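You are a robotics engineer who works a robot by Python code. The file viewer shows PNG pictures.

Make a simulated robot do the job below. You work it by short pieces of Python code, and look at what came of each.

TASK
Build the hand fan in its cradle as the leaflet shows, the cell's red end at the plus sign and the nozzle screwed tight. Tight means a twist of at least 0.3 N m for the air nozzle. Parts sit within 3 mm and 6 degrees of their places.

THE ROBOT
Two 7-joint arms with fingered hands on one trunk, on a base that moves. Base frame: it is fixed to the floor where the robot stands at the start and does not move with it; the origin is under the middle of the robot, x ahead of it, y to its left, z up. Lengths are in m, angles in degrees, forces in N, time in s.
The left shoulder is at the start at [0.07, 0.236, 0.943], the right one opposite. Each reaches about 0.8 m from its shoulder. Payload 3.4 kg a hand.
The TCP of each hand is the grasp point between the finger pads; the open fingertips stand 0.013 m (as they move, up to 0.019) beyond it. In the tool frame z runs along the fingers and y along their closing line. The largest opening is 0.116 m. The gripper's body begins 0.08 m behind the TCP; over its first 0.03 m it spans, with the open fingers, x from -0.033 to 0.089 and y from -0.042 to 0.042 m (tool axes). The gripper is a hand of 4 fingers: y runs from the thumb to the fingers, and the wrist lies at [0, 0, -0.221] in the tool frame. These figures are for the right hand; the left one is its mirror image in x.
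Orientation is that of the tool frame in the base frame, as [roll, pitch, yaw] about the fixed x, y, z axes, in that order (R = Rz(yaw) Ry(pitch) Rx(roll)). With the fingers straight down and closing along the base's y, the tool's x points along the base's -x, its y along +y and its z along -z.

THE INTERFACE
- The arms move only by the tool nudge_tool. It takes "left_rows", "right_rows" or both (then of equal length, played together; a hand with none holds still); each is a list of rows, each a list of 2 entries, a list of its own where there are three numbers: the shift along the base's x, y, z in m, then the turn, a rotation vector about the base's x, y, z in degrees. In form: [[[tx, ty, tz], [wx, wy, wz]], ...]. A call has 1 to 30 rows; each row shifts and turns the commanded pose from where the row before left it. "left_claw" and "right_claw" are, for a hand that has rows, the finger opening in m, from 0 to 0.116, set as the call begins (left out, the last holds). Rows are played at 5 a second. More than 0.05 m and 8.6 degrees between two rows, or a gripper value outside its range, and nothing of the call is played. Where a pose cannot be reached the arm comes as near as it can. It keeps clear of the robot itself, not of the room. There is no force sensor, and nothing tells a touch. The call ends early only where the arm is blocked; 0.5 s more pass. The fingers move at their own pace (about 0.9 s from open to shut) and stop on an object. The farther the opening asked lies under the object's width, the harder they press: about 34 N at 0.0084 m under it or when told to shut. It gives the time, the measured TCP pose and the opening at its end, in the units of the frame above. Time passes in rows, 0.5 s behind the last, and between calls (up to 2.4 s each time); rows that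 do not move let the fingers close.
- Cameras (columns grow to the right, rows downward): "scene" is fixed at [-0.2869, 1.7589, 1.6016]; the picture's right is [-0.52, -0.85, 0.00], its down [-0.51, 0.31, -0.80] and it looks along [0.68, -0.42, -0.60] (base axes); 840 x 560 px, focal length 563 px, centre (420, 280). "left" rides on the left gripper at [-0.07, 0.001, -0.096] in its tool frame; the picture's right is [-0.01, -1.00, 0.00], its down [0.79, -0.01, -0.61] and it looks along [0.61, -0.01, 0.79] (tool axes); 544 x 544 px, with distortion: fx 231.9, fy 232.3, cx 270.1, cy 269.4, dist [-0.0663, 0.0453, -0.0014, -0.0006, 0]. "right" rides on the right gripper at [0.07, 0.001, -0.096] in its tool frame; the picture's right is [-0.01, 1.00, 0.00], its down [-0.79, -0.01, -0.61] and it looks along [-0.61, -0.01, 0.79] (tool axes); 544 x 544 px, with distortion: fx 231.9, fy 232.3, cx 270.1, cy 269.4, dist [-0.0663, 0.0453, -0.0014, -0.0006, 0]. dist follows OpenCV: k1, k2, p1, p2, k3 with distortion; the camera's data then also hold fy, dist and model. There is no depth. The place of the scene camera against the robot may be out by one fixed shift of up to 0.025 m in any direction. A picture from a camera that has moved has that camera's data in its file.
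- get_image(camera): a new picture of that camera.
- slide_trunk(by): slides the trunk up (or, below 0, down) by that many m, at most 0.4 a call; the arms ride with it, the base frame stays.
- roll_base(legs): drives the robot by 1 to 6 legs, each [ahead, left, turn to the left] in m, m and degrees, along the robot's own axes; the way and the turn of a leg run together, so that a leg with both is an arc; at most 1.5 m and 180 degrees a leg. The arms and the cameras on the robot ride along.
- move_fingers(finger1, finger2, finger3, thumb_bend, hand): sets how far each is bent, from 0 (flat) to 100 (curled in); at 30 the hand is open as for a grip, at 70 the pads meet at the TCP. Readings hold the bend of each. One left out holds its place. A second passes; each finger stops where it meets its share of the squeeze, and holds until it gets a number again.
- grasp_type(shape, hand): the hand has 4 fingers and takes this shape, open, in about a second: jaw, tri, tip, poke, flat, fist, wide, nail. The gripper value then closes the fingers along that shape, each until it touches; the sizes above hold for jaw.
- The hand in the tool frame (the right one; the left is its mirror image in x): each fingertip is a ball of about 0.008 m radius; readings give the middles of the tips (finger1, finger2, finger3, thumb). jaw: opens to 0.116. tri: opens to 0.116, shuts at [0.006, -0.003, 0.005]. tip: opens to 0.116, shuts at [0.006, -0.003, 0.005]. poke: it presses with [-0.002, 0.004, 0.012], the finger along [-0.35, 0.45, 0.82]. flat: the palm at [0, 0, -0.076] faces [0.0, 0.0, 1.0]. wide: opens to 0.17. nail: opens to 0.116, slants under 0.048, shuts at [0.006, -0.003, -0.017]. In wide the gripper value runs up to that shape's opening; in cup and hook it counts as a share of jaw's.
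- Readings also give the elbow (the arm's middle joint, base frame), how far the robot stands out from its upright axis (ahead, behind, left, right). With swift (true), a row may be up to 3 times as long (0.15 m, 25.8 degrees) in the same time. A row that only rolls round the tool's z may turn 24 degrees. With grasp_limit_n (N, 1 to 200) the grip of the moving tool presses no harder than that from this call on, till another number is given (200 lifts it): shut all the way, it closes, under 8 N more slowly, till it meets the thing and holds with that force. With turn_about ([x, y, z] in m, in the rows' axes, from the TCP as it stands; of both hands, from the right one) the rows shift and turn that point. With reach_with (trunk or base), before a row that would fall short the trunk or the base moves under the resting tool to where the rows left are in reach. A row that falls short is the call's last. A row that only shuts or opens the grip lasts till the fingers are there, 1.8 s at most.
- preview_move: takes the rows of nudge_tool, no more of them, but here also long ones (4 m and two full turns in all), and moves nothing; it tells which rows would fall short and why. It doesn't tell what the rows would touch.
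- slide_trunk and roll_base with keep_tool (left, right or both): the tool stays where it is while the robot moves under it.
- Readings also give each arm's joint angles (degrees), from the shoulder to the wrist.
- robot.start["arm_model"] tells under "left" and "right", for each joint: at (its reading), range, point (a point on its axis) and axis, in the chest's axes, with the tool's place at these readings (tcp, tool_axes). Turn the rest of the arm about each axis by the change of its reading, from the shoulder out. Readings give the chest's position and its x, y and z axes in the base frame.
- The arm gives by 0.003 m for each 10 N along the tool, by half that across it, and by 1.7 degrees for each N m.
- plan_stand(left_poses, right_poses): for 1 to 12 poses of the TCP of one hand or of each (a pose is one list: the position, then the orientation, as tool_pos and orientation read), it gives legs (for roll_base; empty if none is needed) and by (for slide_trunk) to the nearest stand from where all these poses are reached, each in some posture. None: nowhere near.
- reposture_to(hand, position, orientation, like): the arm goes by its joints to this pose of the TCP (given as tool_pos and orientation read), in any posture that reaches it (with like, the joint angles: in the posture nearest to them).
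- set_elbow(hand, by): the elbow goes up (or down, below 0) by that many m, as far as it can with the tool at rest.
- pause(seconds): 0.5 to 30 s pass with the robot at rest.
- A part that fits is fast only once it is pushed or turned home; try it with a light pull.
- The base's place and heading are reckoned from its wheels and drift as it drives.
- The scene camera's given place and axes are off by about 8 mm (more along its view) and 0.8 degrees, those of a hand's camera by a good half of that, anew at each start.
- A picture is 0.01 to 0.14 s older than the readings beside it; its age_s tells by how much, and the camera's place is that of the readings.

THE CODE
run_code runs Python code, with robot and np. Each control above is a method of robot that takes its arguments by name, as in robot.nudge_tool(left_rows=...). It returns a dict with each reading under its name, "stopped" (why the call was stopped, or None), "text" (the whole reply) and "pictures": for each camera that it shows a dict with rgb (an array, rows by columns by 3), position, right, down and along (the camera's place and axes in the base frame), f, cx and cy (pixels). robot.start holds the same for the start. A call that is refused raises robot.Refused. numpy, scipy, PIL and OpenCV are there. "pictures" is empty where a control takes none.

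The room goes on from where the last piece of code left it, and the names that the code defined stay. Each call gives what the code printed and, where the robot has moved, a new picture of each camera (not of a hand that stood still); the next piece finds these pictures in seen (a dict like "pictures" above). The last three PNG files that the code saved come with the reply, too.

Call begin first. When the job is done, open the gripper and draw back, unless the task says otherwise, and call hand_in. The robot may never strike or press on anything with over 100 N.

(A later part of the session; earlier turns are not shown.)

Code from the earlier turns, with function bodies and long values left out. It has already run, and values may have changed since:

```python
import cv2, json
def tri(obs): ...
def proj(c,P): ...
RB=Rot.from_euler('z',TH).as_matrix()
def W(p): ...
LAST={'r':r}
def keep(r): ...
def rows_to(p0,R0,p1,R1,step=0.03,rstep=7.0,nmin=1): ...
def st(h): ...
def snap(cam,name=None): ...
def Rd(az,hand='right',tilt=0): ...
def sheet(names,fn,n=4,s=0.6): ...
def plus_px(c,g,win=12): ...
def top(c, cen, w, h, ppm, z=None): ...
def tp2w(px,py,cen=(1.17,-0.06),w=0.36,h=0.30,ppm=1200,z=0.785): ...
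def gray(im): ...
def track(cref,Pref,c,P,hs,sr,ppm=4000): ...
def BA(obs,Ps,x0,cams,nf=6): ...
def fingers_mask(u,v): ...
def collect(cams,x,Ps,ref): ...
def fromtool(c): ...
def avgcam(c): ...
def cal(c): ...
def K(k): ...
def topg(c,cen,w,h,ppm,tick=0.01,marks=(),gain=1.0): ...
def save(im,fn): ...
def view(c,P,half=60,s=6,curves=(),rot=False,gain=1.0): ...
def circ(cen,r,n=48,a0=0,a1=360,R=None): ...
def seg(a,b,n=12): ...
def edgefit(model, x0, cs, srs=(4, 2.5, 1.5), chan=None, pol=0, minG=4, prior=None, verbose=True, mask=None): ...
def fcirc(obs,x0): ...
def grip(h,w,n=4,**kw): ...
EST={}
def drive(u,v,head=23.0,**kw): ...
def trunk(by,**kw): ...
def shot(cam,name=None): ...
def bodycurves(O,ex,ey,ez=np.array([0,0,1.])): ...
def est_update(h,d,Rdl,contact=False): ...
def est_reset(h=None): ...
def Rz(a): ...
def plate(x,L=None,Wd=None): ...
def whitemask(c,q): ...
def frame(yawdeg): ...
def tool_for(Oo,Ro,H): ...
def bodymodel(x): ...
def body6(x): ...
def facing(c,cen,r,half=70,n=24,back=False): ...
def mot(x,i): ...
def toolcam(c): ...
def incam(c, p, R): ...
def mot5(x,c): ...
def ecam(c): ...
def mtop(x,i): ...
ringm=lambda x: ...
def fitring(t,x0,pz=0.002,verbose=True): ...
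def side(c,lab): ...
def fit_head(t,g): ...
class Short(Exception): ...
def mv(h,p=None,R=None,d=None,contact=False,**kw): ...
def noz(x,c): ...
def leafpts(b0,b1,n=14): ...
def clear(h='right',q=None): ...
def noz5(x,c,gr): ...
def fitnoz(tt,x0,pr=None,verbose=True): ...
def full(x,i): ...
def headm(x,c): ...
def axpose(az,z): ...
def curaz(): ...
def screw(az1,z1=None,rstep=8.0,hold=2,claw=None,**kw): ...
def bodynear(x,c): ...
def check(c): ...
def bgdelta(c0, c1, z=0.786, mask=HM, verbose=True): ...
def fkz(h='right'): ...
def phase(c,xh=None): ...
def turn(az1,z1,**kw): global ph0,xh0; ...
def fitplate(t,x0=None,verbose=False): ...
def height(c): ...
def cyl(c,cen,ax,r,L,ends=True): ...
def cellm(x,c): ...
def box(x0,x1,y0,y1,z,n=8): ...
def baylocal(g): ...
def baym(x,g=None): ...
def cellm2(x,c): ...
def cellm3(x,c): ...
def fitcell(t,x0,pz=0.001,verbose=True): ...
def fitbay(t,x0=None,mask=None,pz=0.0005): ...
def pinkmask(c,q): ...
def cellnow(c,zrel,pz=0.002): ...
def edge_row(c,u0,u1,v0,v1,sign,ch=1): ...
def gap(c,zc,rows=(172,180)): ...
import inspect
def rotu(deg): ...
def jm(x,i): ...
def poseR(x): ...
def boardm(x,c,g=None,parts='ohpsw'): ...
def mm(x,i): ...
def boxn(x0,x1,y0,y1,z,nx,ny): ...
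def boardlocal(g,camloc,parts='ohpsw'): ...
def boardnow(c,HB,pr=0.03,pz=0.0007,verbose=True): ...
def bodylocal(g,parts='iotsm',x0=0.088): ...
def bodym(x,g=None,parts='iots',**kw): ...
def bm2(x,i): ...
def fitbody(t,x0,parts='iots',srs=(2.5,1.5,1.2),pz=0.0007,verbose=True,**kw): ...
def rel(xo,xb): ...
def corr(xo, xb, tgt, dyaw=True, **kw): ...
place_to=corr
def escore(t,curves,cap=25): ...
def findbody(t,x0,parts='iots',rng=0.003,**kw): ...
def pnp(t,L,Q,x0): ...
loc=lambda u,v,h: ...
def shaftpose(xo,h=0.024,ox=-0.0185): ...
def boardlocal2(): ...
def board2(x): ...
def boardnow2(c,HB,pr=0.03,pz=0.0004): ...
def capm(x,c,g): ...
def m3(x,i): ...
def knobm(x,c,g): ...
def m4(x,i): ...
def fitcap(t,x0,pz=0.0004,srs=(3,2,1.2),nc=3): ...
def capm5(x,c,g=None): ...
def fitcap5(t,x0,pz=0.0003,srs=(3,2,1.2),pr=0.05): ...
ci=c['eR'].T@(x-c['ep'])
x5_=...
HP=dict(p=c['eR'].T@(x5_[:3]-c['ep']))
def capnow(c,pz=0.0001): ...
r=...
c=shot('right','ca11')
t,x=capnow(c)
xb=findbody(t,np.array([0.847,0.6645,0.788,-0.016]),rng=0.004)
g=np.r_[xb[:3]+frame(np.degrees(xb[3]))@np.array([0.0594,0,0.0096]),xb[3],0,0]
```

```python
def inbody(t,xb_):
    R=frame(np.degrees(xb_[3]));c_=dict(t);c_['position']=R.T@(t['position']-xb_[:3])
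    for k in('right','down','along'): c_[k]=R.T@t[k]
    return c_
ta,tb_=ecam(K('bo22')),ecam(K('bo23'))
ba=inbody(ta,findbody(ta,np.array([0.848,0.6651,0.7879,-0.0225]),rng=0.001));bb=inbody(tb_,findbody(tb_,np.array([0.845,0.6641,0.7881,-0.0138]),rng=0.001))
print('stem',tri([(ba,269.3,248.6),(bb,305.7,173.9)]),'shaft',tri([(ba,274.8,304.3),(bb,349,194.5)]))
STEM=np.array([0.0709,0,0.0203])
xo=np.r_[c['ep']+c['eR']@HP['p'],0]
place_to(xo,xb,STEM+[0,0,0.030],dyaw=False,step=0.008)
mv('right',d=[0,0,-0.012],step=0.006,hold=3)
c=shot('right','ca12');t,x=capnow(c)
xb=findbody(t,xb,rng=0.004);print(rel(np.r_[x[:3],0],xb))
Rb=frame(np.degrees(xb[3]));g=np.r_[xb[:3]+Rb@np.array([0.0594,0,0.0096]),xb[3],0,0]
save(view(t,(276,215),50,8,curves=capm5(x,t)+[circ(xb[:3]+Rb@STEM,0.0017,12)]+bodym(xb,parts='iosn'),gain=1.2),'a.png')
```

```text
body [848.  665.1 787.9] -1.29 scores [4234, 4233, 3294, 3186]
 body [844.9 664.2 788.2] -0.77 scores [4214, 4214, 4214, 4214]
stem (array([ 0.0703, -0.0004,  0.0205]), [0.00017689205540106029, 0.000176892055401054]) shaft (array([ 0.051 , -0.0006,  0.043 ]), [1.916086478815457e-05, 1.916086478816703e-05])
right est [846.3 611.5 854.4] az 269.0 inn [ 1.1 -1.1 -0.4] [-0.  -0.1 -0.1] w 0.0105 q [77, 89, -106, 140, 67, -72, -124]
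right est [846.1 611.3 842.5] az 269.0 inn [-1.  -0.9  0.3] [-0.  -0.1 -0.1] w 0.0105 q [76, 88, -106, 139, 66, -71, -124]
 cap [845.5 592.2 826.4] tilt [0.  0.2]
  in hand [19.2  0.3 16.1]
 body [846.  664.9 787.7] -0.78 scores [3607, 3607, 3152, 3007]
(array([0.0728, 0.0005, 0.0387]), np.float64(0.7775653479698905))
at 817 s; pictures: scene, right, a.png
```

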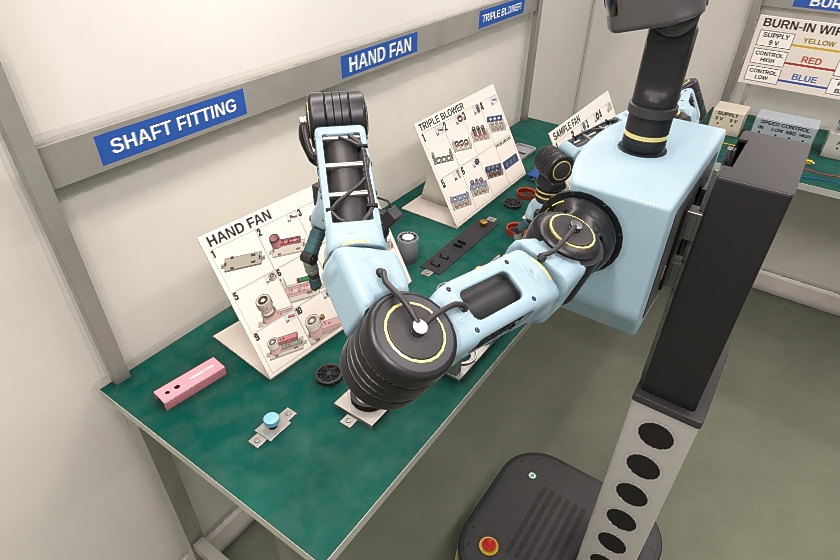

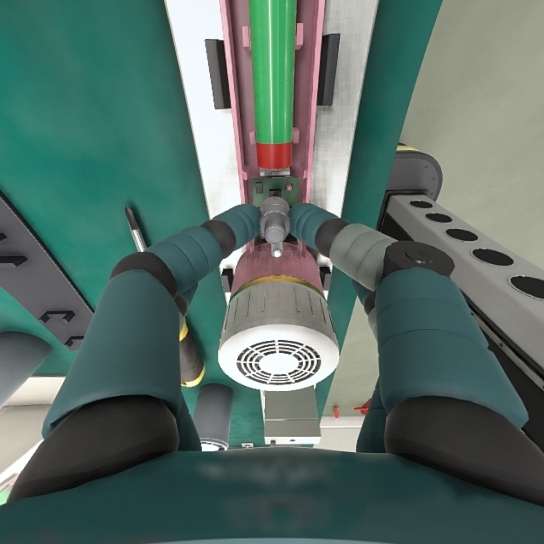

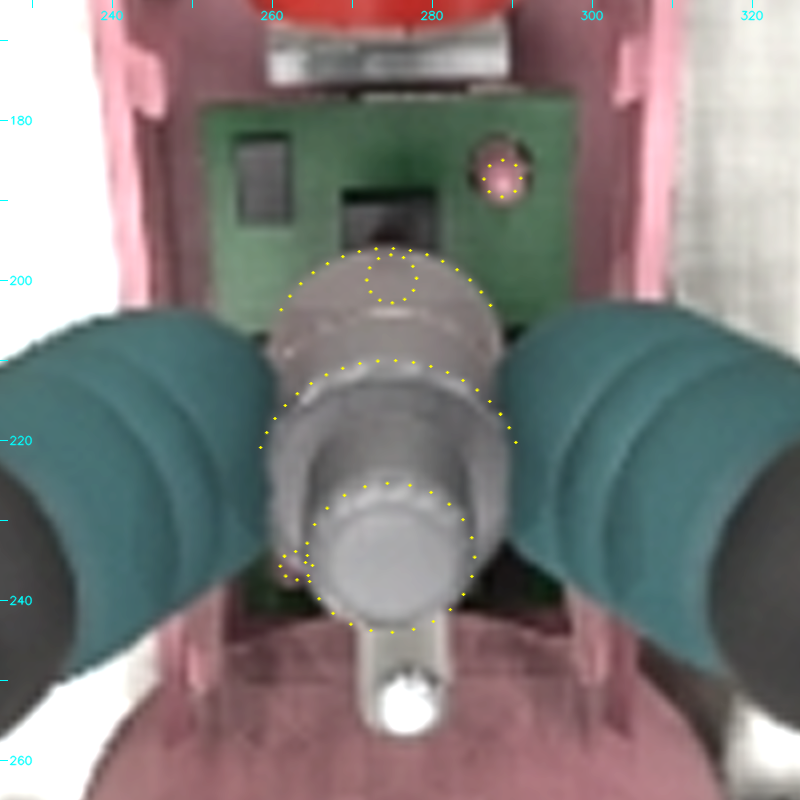

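```python
STEM=np.array([0.0705,-0.0002,0.0204])
def bfit(t,xb):
    Rb=frame(np.degrees(xb[3]));g=np.r_[xb[:3]+Rb@np.array([0.0594,0,0.0096]),xb[3]]
    sel=lambda x:[board2(x)[k] for k in (1,3,5,6,7,8)]+[board2(x)[0][12:],board2(x)[2][:8]]
    y=edgefit(lambda x,i:sel(x),g,[t],srs=(2,1.2),minG=6,verbose=False,prior=lambda x:np.array([(x[2]-g[2])/0.0001,(x[3]-g[3])/0.01]))
    print('  board in body',(rel(y,xb)[0]*1000).round(1));return y
bfit(t,xb)
place_to(np.r_[x[:3],0],xb,STEM+[0,0,0.0183],dyaw=False,step=0.008)
mv('right',d=[0,0,-0.0145],step=0.005,hold=2)
c=shot('right','ca13');t,x=capnow(c)
xb=findbody(t,xb,rng=0.003);print(rel(np.r_[x[:3],0],xb));bfit(t,xb)
Rb=frame(np.degrees(xb[3]))
save(view(t,(276,215),50,8,curves=capm5(x,t)+[circ(xb[:3]+Rb@STEM,0.0017,12)]+bodym(xb,parts='iosn'),gain=1.2),'a.png')
```

```text
board in body [58.8 -0.1  9.6]
right est [845.8 613.4 842.3] az 269.0 inn [ 1.6 -1.3 -1. ] [-0.  -0.1 -0.1] w 0.0105 q [76, 88, -107, 139, 65, -71, -123]
right est [846.  613.4 827.6] az 269.0 inn [ 1.4  0.3 -0.9] [ 0.   0.  -0.1] w 0.0105 q [74, 86, -108, 138, 63, -69, -123]
 cap [845.3 594.3 811.6] tilt [0.2 0.1]
  in hand [19.2  0.3 16.1]
 body [845.9 665.1 787.8] -0.80 scores [3557, 3555, 3078, 2968]
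(array([0.0708, 0.0005, 0.0237]), np.float64(0.7990728704019621))
  board in body [58.9 -0.5  9.6]
at 818 s; pictures: scene, right, a.png
```

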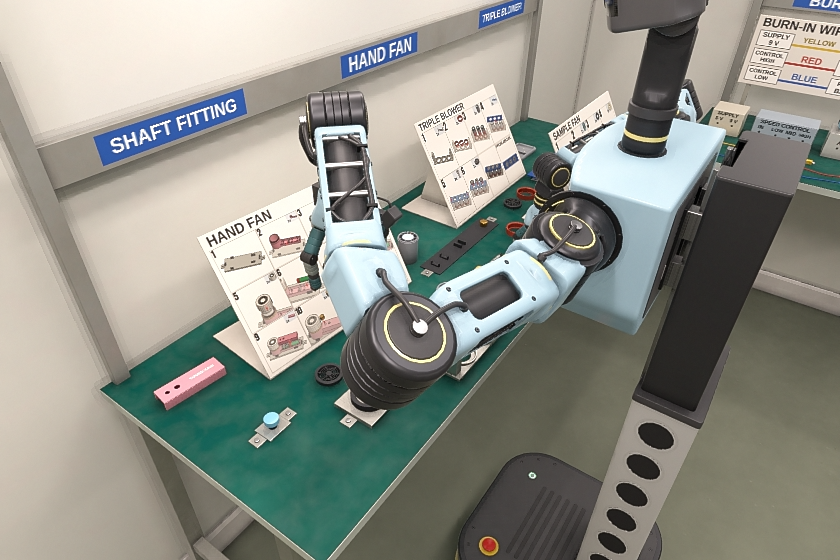

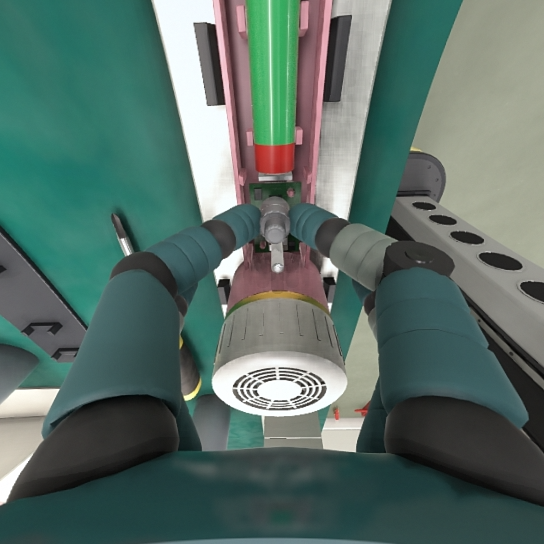

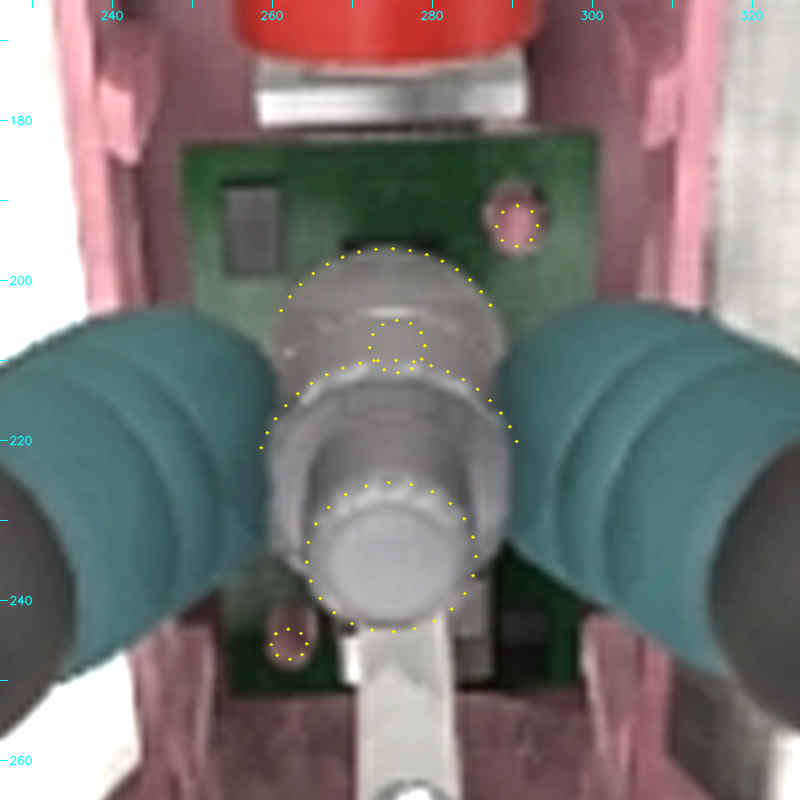

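```python
STEM=np.array([0.0704,-0.0002,0.0204])
def capstate(name):
    global xb,t,x,c
    c=shot('right',name);t,x=capnow(c);xb=findbody(t,xb,rng=0.003);p=rel(np.r_[x[:3],0],xb)[0];print('  cap in body',(p*1000).round(1));return p
Rb=frame(np.degrees(xb[3]))
mv('right',d=Rb@np.array([-0.0003,-0.0004,-0.0018]),hold=2,contact=True)
p=capstate('ca14')
if np.linalg.norm((p-STEM)[:2])<0.0005:
    c0=c
    mv('right',d=[0,0,-0.004],step=0.0014,hold=1,contact=True)
    p=capstate('ca15');bgdelta(c0,c)
Rb=frame(np.degrees(xb[3]))
save(view(t,(276,215),50,8,curves=capm5(x,t)+[circ(xb[:3]+Rb@STEM,0.0017,12)]+bodym(xb,parts='iosn'),gain=1.2),'a.png')
```

```text
right est [845.6 613.7 825.8] az 269.0 inn [ 0.3 -0.3  0.4] [-0.  -0.1 -0.1] w 0.0105 q [74, 86, -108, 138, 63, -68, -122]
 cap [845.  594.6 809.8] tilt [0.2 0.4]
  in hand [19.2  0.3 16.1]
 body [846.1 664.8 787.6] -0.84 scores [3428, 3428, 2998, 2965]
  cap in body [70.3 -0.2 22.2]
right est [845.6 613.7 821.8] az 269.0 inn [0.4 0.2 0.3] [-0.  -0.  -0.1] w 0.0105 q [73, 86, -108, 137, 62, -68, -122]
 cap [845.  594.5 805.8] tilt [-0.   0.2]
  in hand [19.2  0.2 16.1]
 body [845.7 664.3 787.6] -0.83 scores [3370, 3368, 2994, 2994]
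  cap in body [69.8  0.3 18.1]
  bg: d(mm) [ 0.48  0.59 -0.57] dyaw -0.03 n 39 mad 0.20
at 820 s; pictures: scene, right, a.png
```

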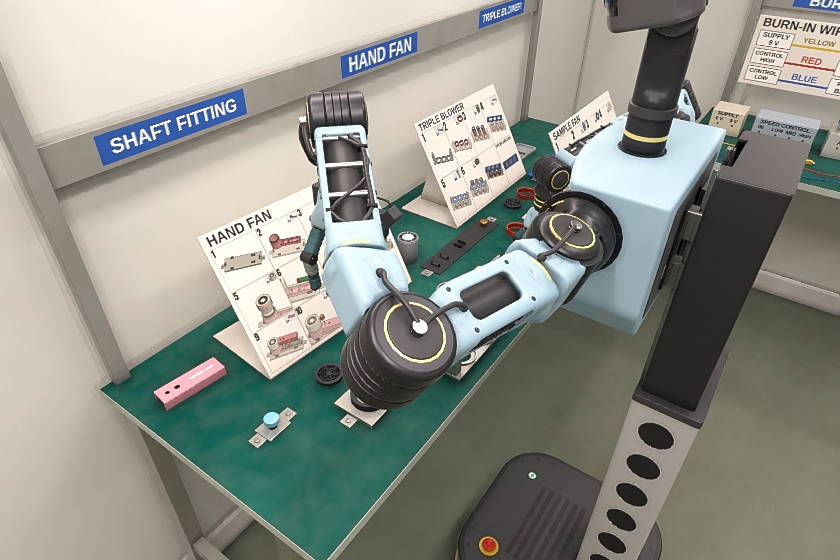

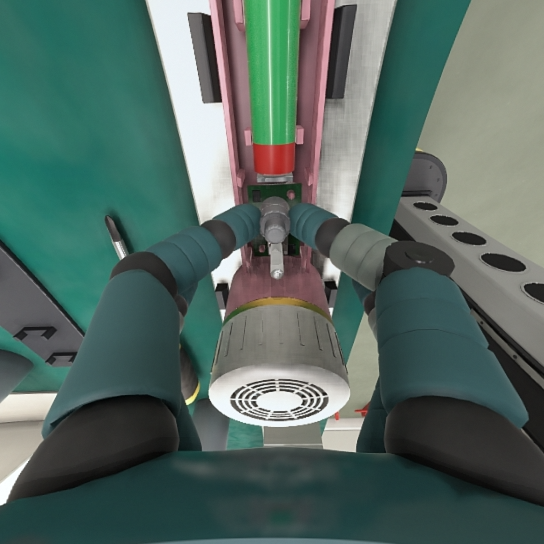

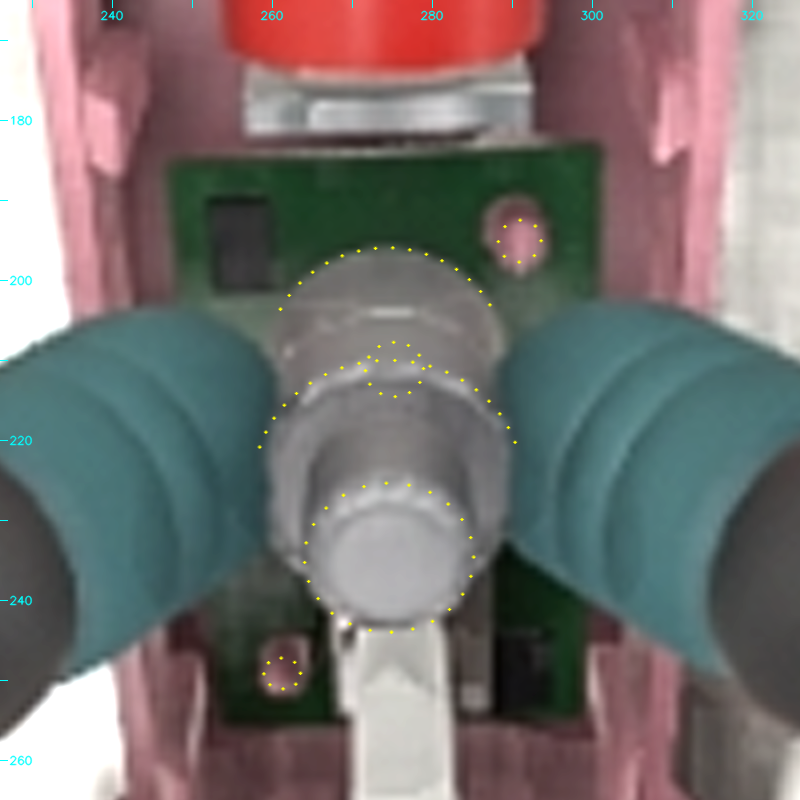

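```python
c0=c
for k in range(3):
    mv('right',d=Rb@np.array([0.0002,-0.0002,-0.002]) if k==0 else [0,0,-0.002],step=0.001,hold=1,contact=True)
    p=capstate('ca16');dd=bgdelta(c0,c)
    y=fitcap5(t,np.r_[c['ep']+c['eR']@HP['p'],0,0],pz=0.003)
    if dd[2]>1.5 or abs((c['eR'].T@(x[:3]-c['ep']))[0]-0.0192)>0.0005: break
Rb=frame(np.degrees(xb[3]))
save(view(t,(276,215),50,8,curves=capm5(x,t)+bodym(xb,parts='iosn'),gain=1.2),'a.png')
```

```text
right est [845.4 613.5 819.8] az 269.0 inn [ 0.1 -0.6  0.7] [-0.  -0.1 -0.1] w 0.0105 q [73, 86, -108, 137, 62, -68, -122]
 cap [844.8 594.3 803.8] tilt [0.2 0. ]
  in hand [19.2  0.2 16.1]
 body [845.5 665.1 787.1] -0.80 scores [3377, 3377, 3377, 2914]
  cap in body [70.8  0.3 16.7]
  bg: d(mm) [ 0.08 -0.94  0.34] dyaw 0.03 n 38 mad 0.11
 cap [844.8 594.7 802.9] tilt [-0.2 -0. ]
right est [845.4 613.5 817.8] az 269.0 inn [ 0.3 -0.9  0.4] [-0.  -0.1 -0.1] w 0.0105 q [73, 86, -108, 137, 62, -67, -122]
 cap [844.9 594.3 801.8] tilt [ 0.2 -0.1]
  in hand [19.2  0.2 16.1]
 body [845.9 665.2 787.1] -0.82 scores [3367, 3366, 3019, 2860]
  cap in body [70.9  0.  14.6]
  bg: d(mm) [-0.31 -1.09  0.23] dyaw 0.05 n 38 mad 0.12
 cap [844.9 594.7 800.8] tilt [-0.2 -0.2]
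right est [845.4 613.5 815.8] az 269.0 inn [-0.3 -1.4  1. ] [-0.1 -0.1 -0.1] w 0.0104 q [73, 85, -108, 136, 61, -67, -122]
 cap [844.9 594.4 799.8] tilt [-0.  -0.1]
  in hand [19.1  0.1 16.1]
 body [846.1 665.6 786.7] -0.82 scores [3327, 3326, 3326, 3326]
  cap in body [71.1 -0.2 13.1]
  bg: d(mm) [-0.5  -1.4   0.53] dyaw 0.03 n 38 mad 0.19
 cap [844.9 594.3 800.2] tilt [ 0.1 -0.1]
at 823 s; pictures: scene, right, a.png
```

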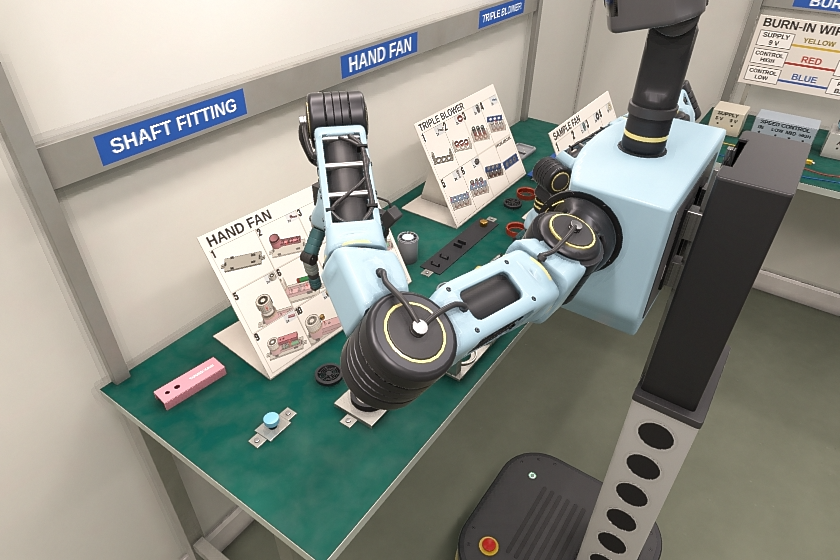

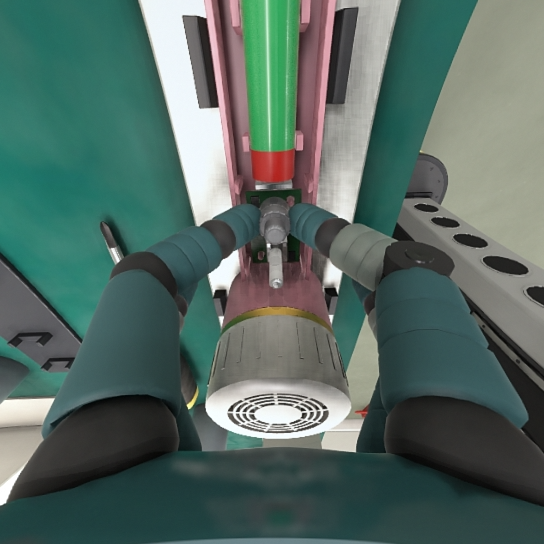

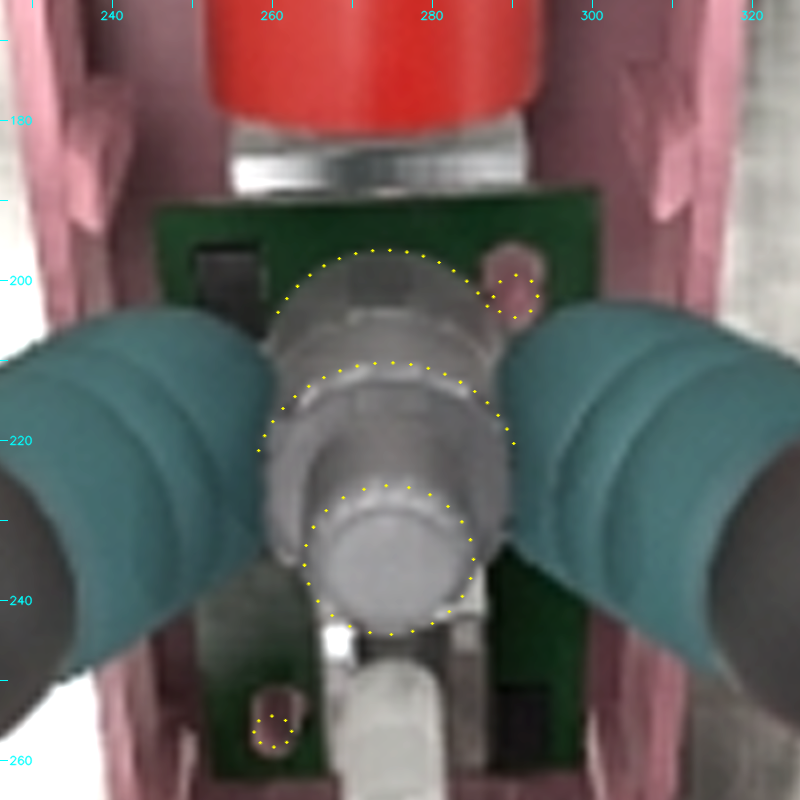

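```python
for k in range(2):
    mv('right',d=[0,0.0002,-0.0015],step=0.00075,hold=1,contact=True)
    p=capstate('ca17');dd=bgdelta(c0,c);print(c['tips'])
    y=fitcap5(t,np.r_[c['ep']+c['eR']@HP['p'],0,0],pz=0.003)
    if dd[2]>1.5 or abs((c['eR'].T@(x[:3]-c['ep']))[0]-0.0192)>0.0005: break
Rb=frame(np.degrees(xb[3]))
save(view(t,(276,215),50,8,curves=capm5(np.r_[c['ep']+c['eR']@np.array([0.0192,0.0002,0.0161]),0,0],t)+bodym(xb,parts='iosn'),gain=1.2),'a.png')
```

```text
right est [845.4 613.7 814.3] az 269.0 inn [-0.5 -0.2  2. ] [-0.2 -0.2  0. ] w 0.0101 q [72, 85, -108, 136, 61, -67, -122]
 cap [844.9 594.8 798.3] tilt [-0.4  0.1]
  in hand [18.9  0.2 16.1]
 body [846.1 664.7 785.6] -0.81 scores [3289, 3288, 2900, 1956]
  cap in body [69.9 -0.2 12.6]
  bg: d(mm) [-0.47 -0.44  1.56] dyaw 0.01 n 34 mad 0.16
[[ 0.019   0.0134  0.0048]
 [-0.0195  0.0498  0.0072]
 [-0.019  -0.0509  0.0073]
 [ 0.0191 -0.0128  0.0062]]
 cap [844.9 595.  797.6] tilt [-0.6  0.1]
at 824 s; pictures: scene, a.png
```

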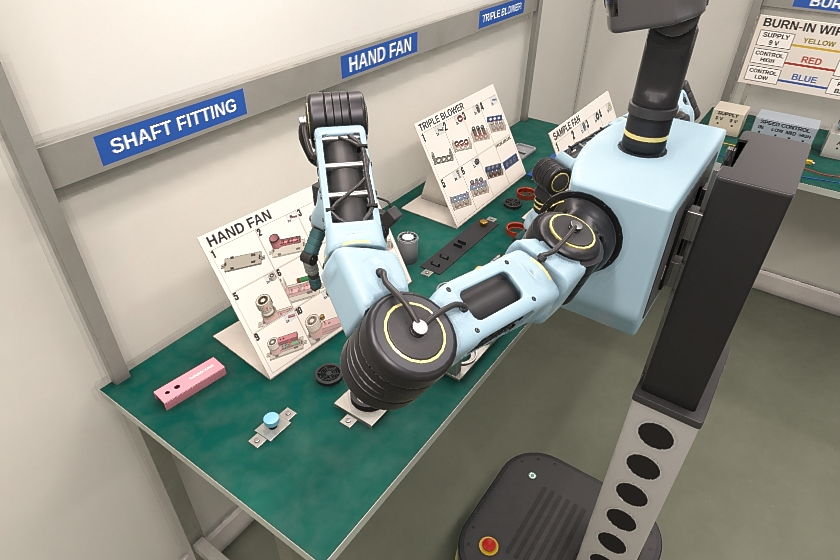

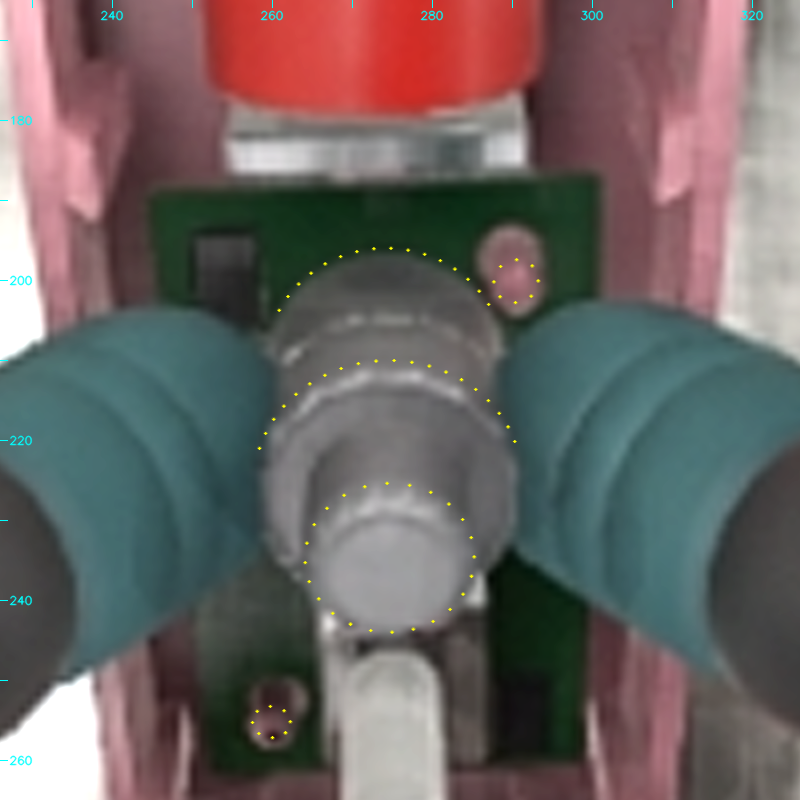

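```python
mv('right',d=[0,0,0.001],contact=True)
r=grip('right',0.085,8)
c=shot('right','ca18');t=ecam(c);print(c['tips'])
xb=findbody(t,np.r_[xb[:2],0.7868,xb[3]],rng=0.002);Rb=frame(np.degrees(xb[3]))
x=fitcap5(t,np.r_[xb[:3]+Rb@np.array([0.0704,0,0.0131]),0,0],pz=0.0005);print(rel(np.r_[x[:3],0],xb))
save(view(t,(276,215),50,8,curves=capm5(x,t),gain=1.2),'a.png')
```

```text
right est [845.4 613.7 815.3] az 269.0 inn [-0.5 -0.3  1.5] [-0.2 -0.2  0. ] w 0.0102 q [72, 85, -108, 136, 61, -67, -122]
[[ 0.0187  0.0516  0.0053]
 [-0.0185  0.0501  0.0049]
 [-0.0188 -0.0513  0.005 ]
 [ 0.0189 -0.0514  0.0044]]
 body [845.8 665.2 787.3] -0.88 scores [3267, 3266, 3266, 2762]
 cap [844.4 594.8 800.5] tilt [-0.1  0.3]
(array([ 0.0703, -0.0003,  0.0131]), np.float64(0.883012648528551))
at 828 s; pictures: scene, right, a.png
```

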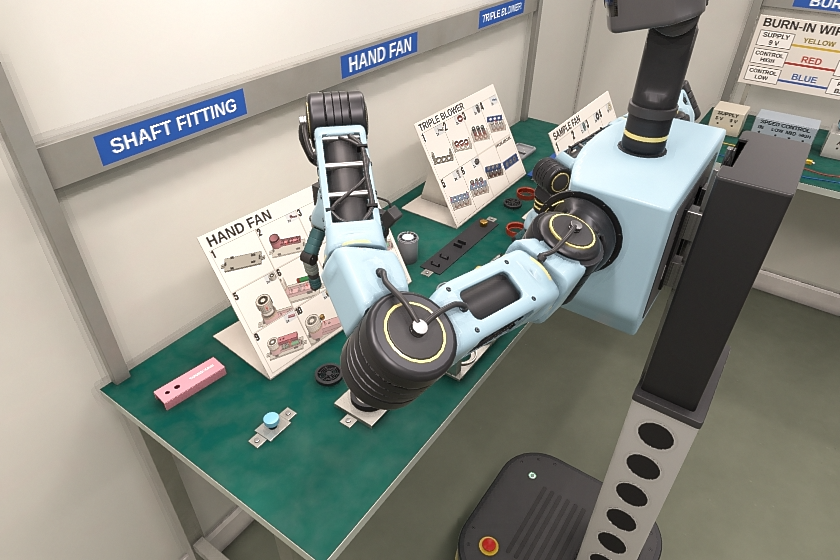

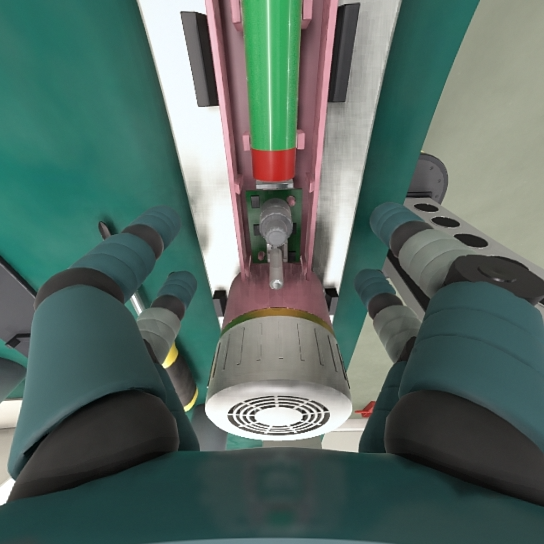

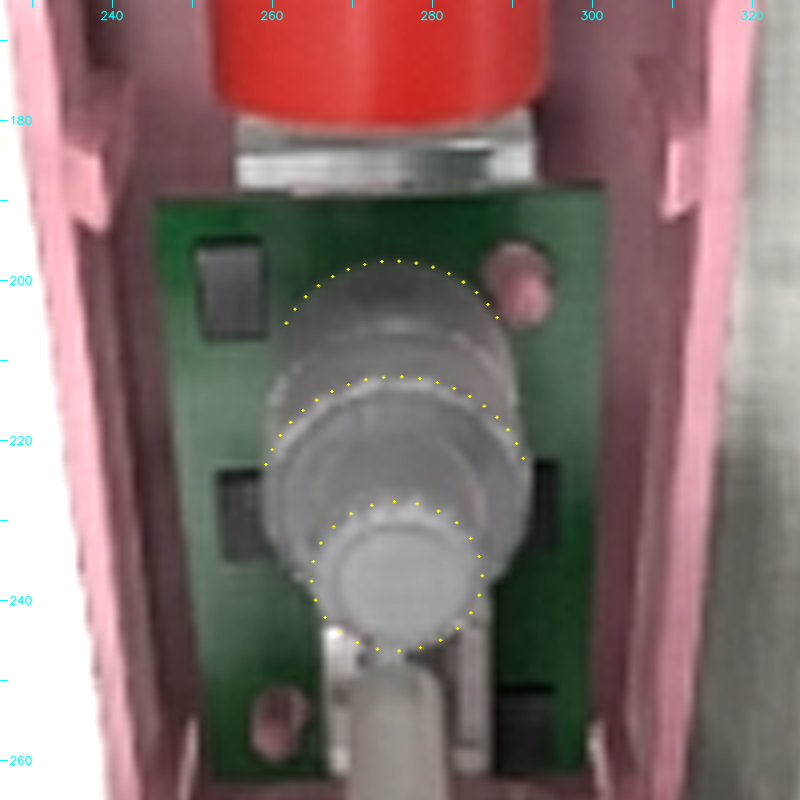

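```python
est_reset('right')
mv('right',d=[0,-0.03,0.012],step=0.01)
mv('right',np.array([0.845,0.568,0.828]),Rd(269.1),step=0.01,hold=3)
c=shot('right','ref1');t=ecam(c);xr1=findbody(t,np.array([0.8462,0.6648,0.788,-0.015]),rng=0.003)
mv('right',np.array([0.845,0.568,0.855]),Rd(269.1),step=0.01,hold=3)
c2=shot('right','ref2');t2=ecam(c2);xr2=findbody(t2,xr1,rng=0.003)
mv('right',np.array([0.86,0.565,0.885]),Rd(269))
mv('right',np.array([0.865,0.565,0.885]),Rd(180),claw=0.06)
mv('right',np.array([0.862,0.565,0.86]),Rd(180,tilt=10),hold=3)
c3=shot('right','ref3');t3=ecam(c3);xr3=findbody(t3,xr1,rng=0.003)
save(view(t,(272,200),(130,200),3,curves=bodym(xr1)),'a.png')
Rb=frame(np.degrees(xr3[3]))
save(view(t3,xr3[:3]+Rb@np.array([0.09,0,0.02]),(130,80),4,curves=capm5(np.r_[xr3[:3]+Rb@np.array([0.0703,-0.0003,0.0131]),0,0],t3)),'b.png')
```

```text
right est [845.8 583.3 828.2] az 268.9 inn [1.9 0.3 0.4] [0. 0. 0.] w 0.0873 q [73, 92, -107, 136, 65, -67, -130]
right est [845.3 567.9 828.2] az 269.1 inn [ 0.7 -0.3  0.7] [-0.2  0.2 -0.2] w 0.0873 q [73, 94, -106, 135, 66, -67, -134]
 body [845.9 663.8 788.5] -0.77 scores [4453, 4453, 4452, 3808]
right est [845.  568.6 854.8] az 269.1 inn [ 0.1  2.2 -0.9] [-0.2  0.3 -0.2] w 0.0873 q [75, 96, -103, 138, 70, -71, -135]
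 body [845.8 663.3 789.4] -0.73 scores [4417, 4417, 4417, 4417]
right est [860.1 564.9 884.7] az 269.0 inn [ 0.2 -0.3 -1.4] [-0.2  0.3 -0.1] w 0.0874 q [78, 97, -98, 137, 76, -76, -137]
right est [865.7 564.8 884.5] az 180.1 inn [ 1.8 -0.5 -1.1] [0.2 0.1 0.1] w 0.0591 q [74, 96, -94, 136, 77, -75, -49]
right est [861.5 565.  860.5] az 180.0 inn [-1.7 -0.1  1.5] [ 0.  -0.3  0. ] w 0.0591 q [70, 103, -98, 142, 62, -62, -44]
 body [846.4 664.3 787.8] -0.89 scores [4245, 4245, 4244, 4244]
at 836 s; pictures: scene, right, a.png, b.png
```

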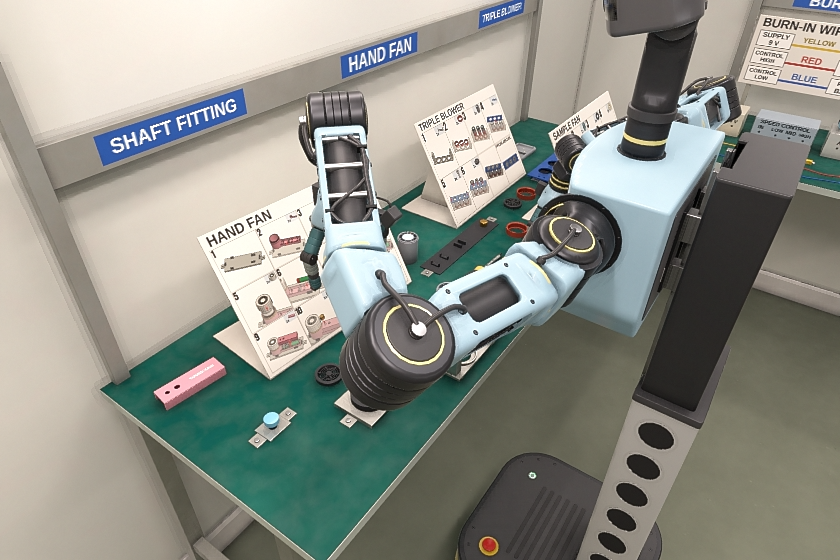

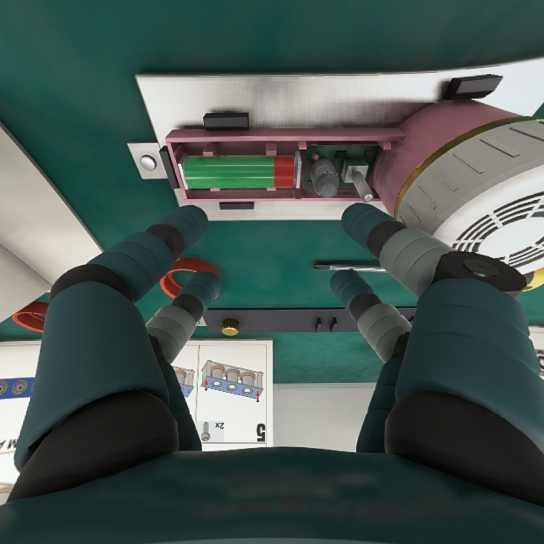

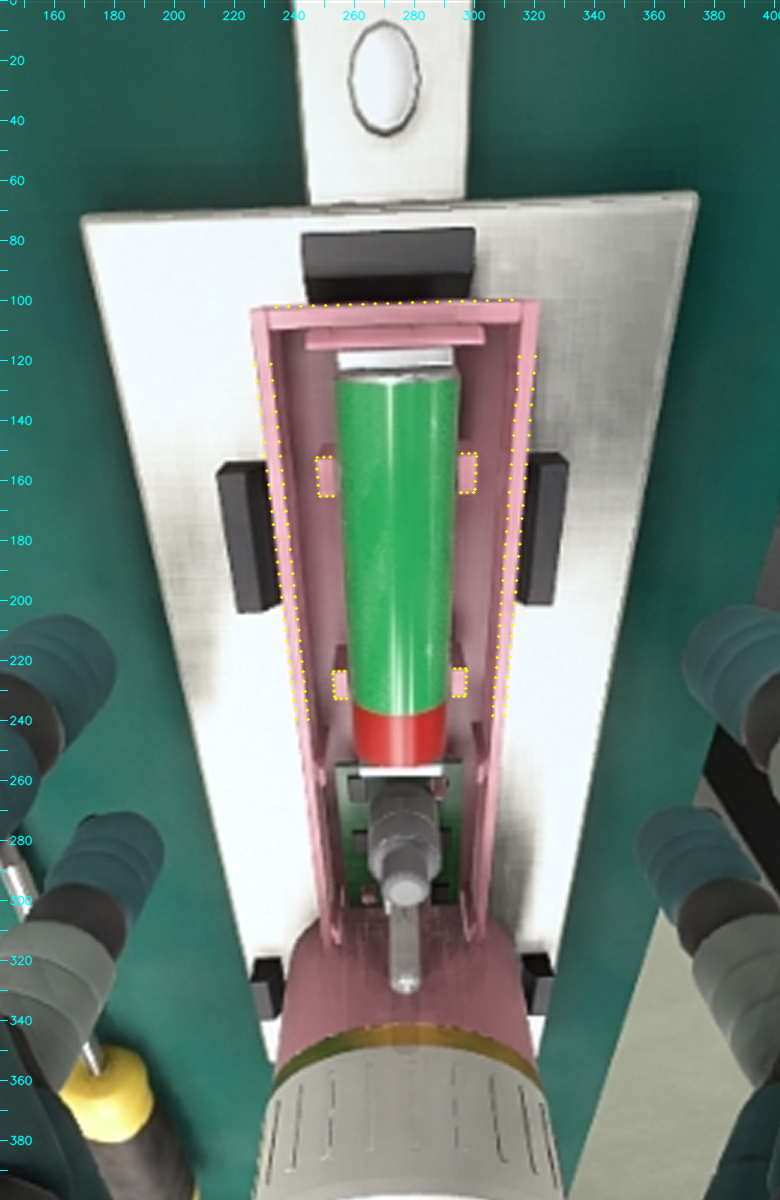

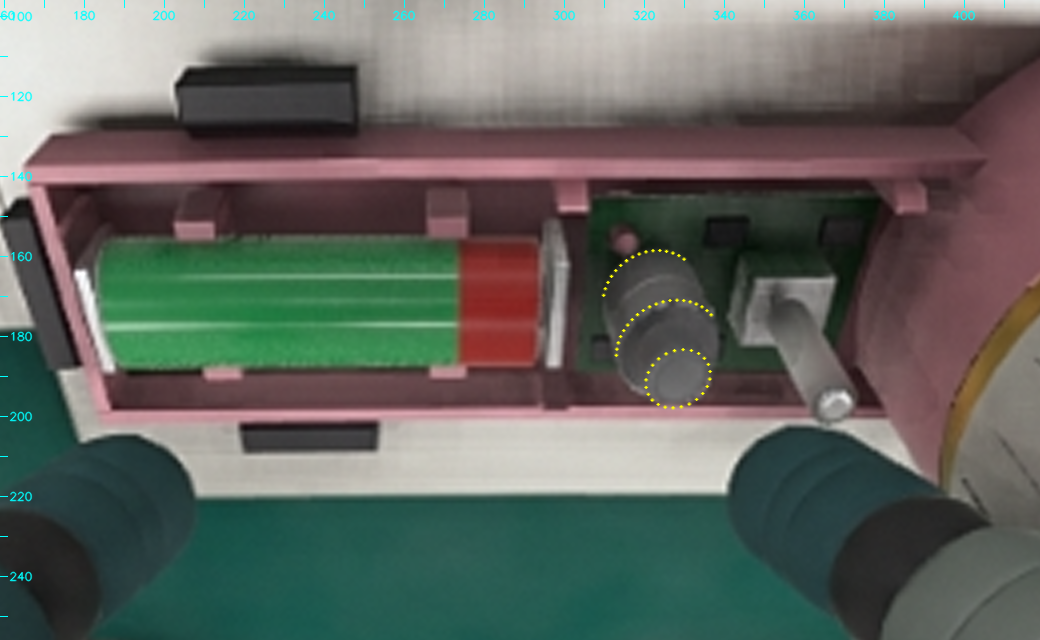

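```python
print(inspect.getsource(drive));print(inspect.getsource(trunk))
mv('right',np.array([0.89,0.56,0.92]),Rd(180))
est_reset('left');st('left');print(LAST['r']['text'][-1500:])
e=EST['left'];print(e['p'])
R1=Rd(250,'left',25);p1=np.array([0.80,1.36,1.15])
print(robot.preview_move(left_rows=rows_to(W(e['p']),RB@e['R'],W(p1),RB@R1,0.03,7.5))['text'])
```

```text
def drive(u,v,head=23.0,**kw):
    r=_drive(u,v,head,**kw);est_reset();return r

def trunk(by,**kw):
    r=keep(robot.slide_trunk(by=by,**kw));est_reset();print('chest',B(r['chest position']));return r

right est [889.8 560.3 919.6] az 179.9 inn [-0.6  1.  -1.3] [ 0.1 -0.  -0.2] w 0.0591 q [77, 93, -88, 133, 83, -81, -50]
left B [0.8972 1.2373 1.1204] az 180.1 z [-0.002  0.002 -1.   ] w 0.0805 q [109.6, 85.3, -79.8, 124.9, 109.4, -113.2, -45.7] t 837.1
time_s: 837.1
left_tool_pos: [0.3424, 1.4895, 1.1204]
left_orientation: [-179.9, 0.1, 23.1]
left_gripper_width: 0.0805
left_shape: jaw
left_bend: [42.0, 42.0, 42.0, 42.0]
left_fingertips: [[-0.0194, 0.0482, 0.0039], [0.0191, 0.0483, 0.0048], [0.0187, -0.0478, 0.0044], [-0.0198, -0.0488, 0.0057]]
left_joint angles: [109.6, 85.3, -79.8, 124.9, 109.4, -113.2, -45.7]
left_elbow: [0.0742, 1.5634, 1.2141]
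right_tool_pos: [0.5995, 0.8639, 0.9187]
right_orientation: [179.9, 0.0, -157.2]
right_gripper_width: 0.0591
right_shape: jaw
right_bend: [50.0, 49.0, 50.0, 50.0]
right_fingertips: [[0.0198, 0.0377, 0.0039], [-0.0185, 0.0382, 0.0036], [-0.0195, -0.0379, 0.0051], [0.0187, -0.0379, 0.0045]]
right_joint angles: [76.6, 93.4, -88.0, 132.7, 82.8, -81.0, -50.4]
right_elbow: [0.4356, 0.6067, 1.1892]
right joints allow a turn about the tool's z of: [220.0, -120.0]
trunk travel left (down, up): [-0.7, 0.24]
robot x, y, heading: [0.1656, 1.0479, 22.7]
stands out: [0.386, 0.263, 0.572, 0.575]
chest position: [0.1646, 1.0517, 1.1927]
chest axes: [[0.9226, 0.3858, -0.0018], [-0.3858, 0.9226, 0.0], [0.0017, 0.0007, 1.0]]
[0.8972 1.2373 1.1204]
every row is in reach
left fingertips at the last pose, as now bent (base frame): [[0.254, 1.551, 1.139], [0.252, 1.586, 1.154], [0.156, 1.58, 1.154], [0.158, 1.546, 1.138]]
at 837 s; pictures: scene, right
```

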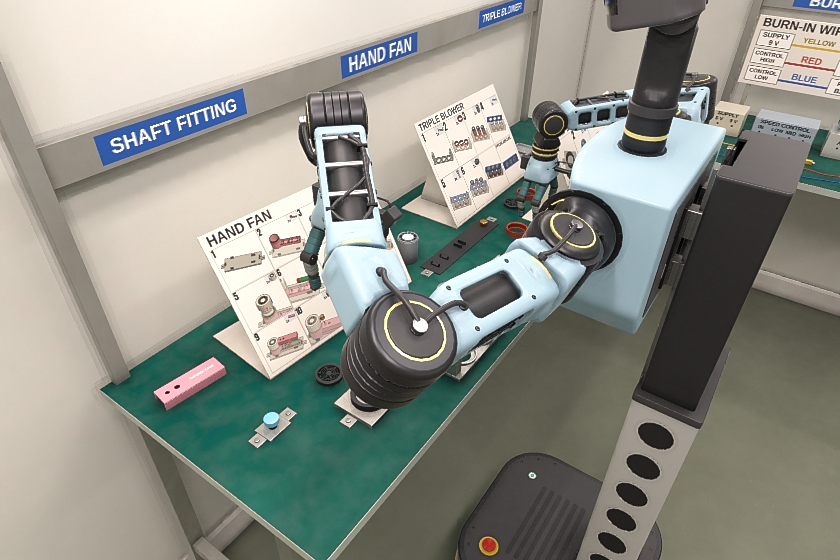

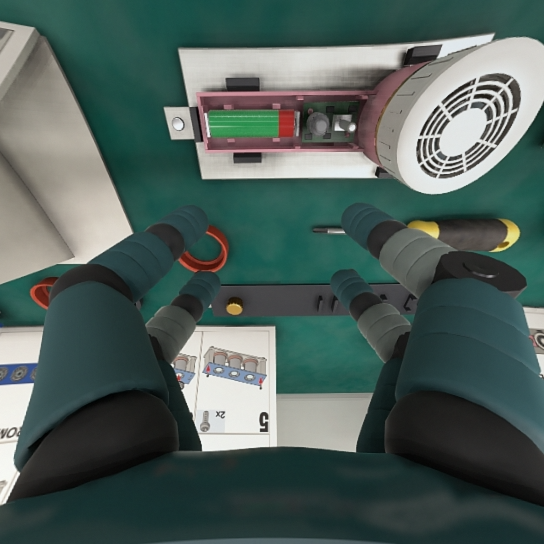

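```python
mv('left',p1,R1,hold=1,contact=True)
c=shot('left','lv1')
def grid(c,z=0.0,us=np.arange(0,1.61,0.2),vs=np.arange(1.0,2.81,0.2)):
    im=cv2.resize(c['rgb'],None,fx=2,fy=2,interpolation=cv2.INTER_CUBIC)[::-1,::-1].copy();H_,W_=im.shape[:2]
    for u in us:
        for v in vs:
            P=np.array([u,v,z]);d=P-c['position']
            if d@c['along']<0.45*np.linalg.norm(d): continue
            q=proj(c,P)[0]*2;x_,y_=int(W_-q[0]),int(H_-q[1])
            if 0<x_<W_ and 0<y_<H_: cv2.circle(im,(x_,y_),3,(255,255,0),-1);cv2.putText(im,'%.1f,%.1f'%(u,v),(x_+3,y_-3),0,0.38,(255,255,0),1,cv2.LINE_AA)
    return im
save(grid(c),'a.png')
```

```text
left est [ 800. 1360. 1150.] az 250.0 inn [-0.5  1.6 -0.7] [-0.1 -0.1  0.3] w 0.0805 q [78, 124, -41, 141, 100, -109, -2]
at 840 s; pictures: scene, left, a.png
```

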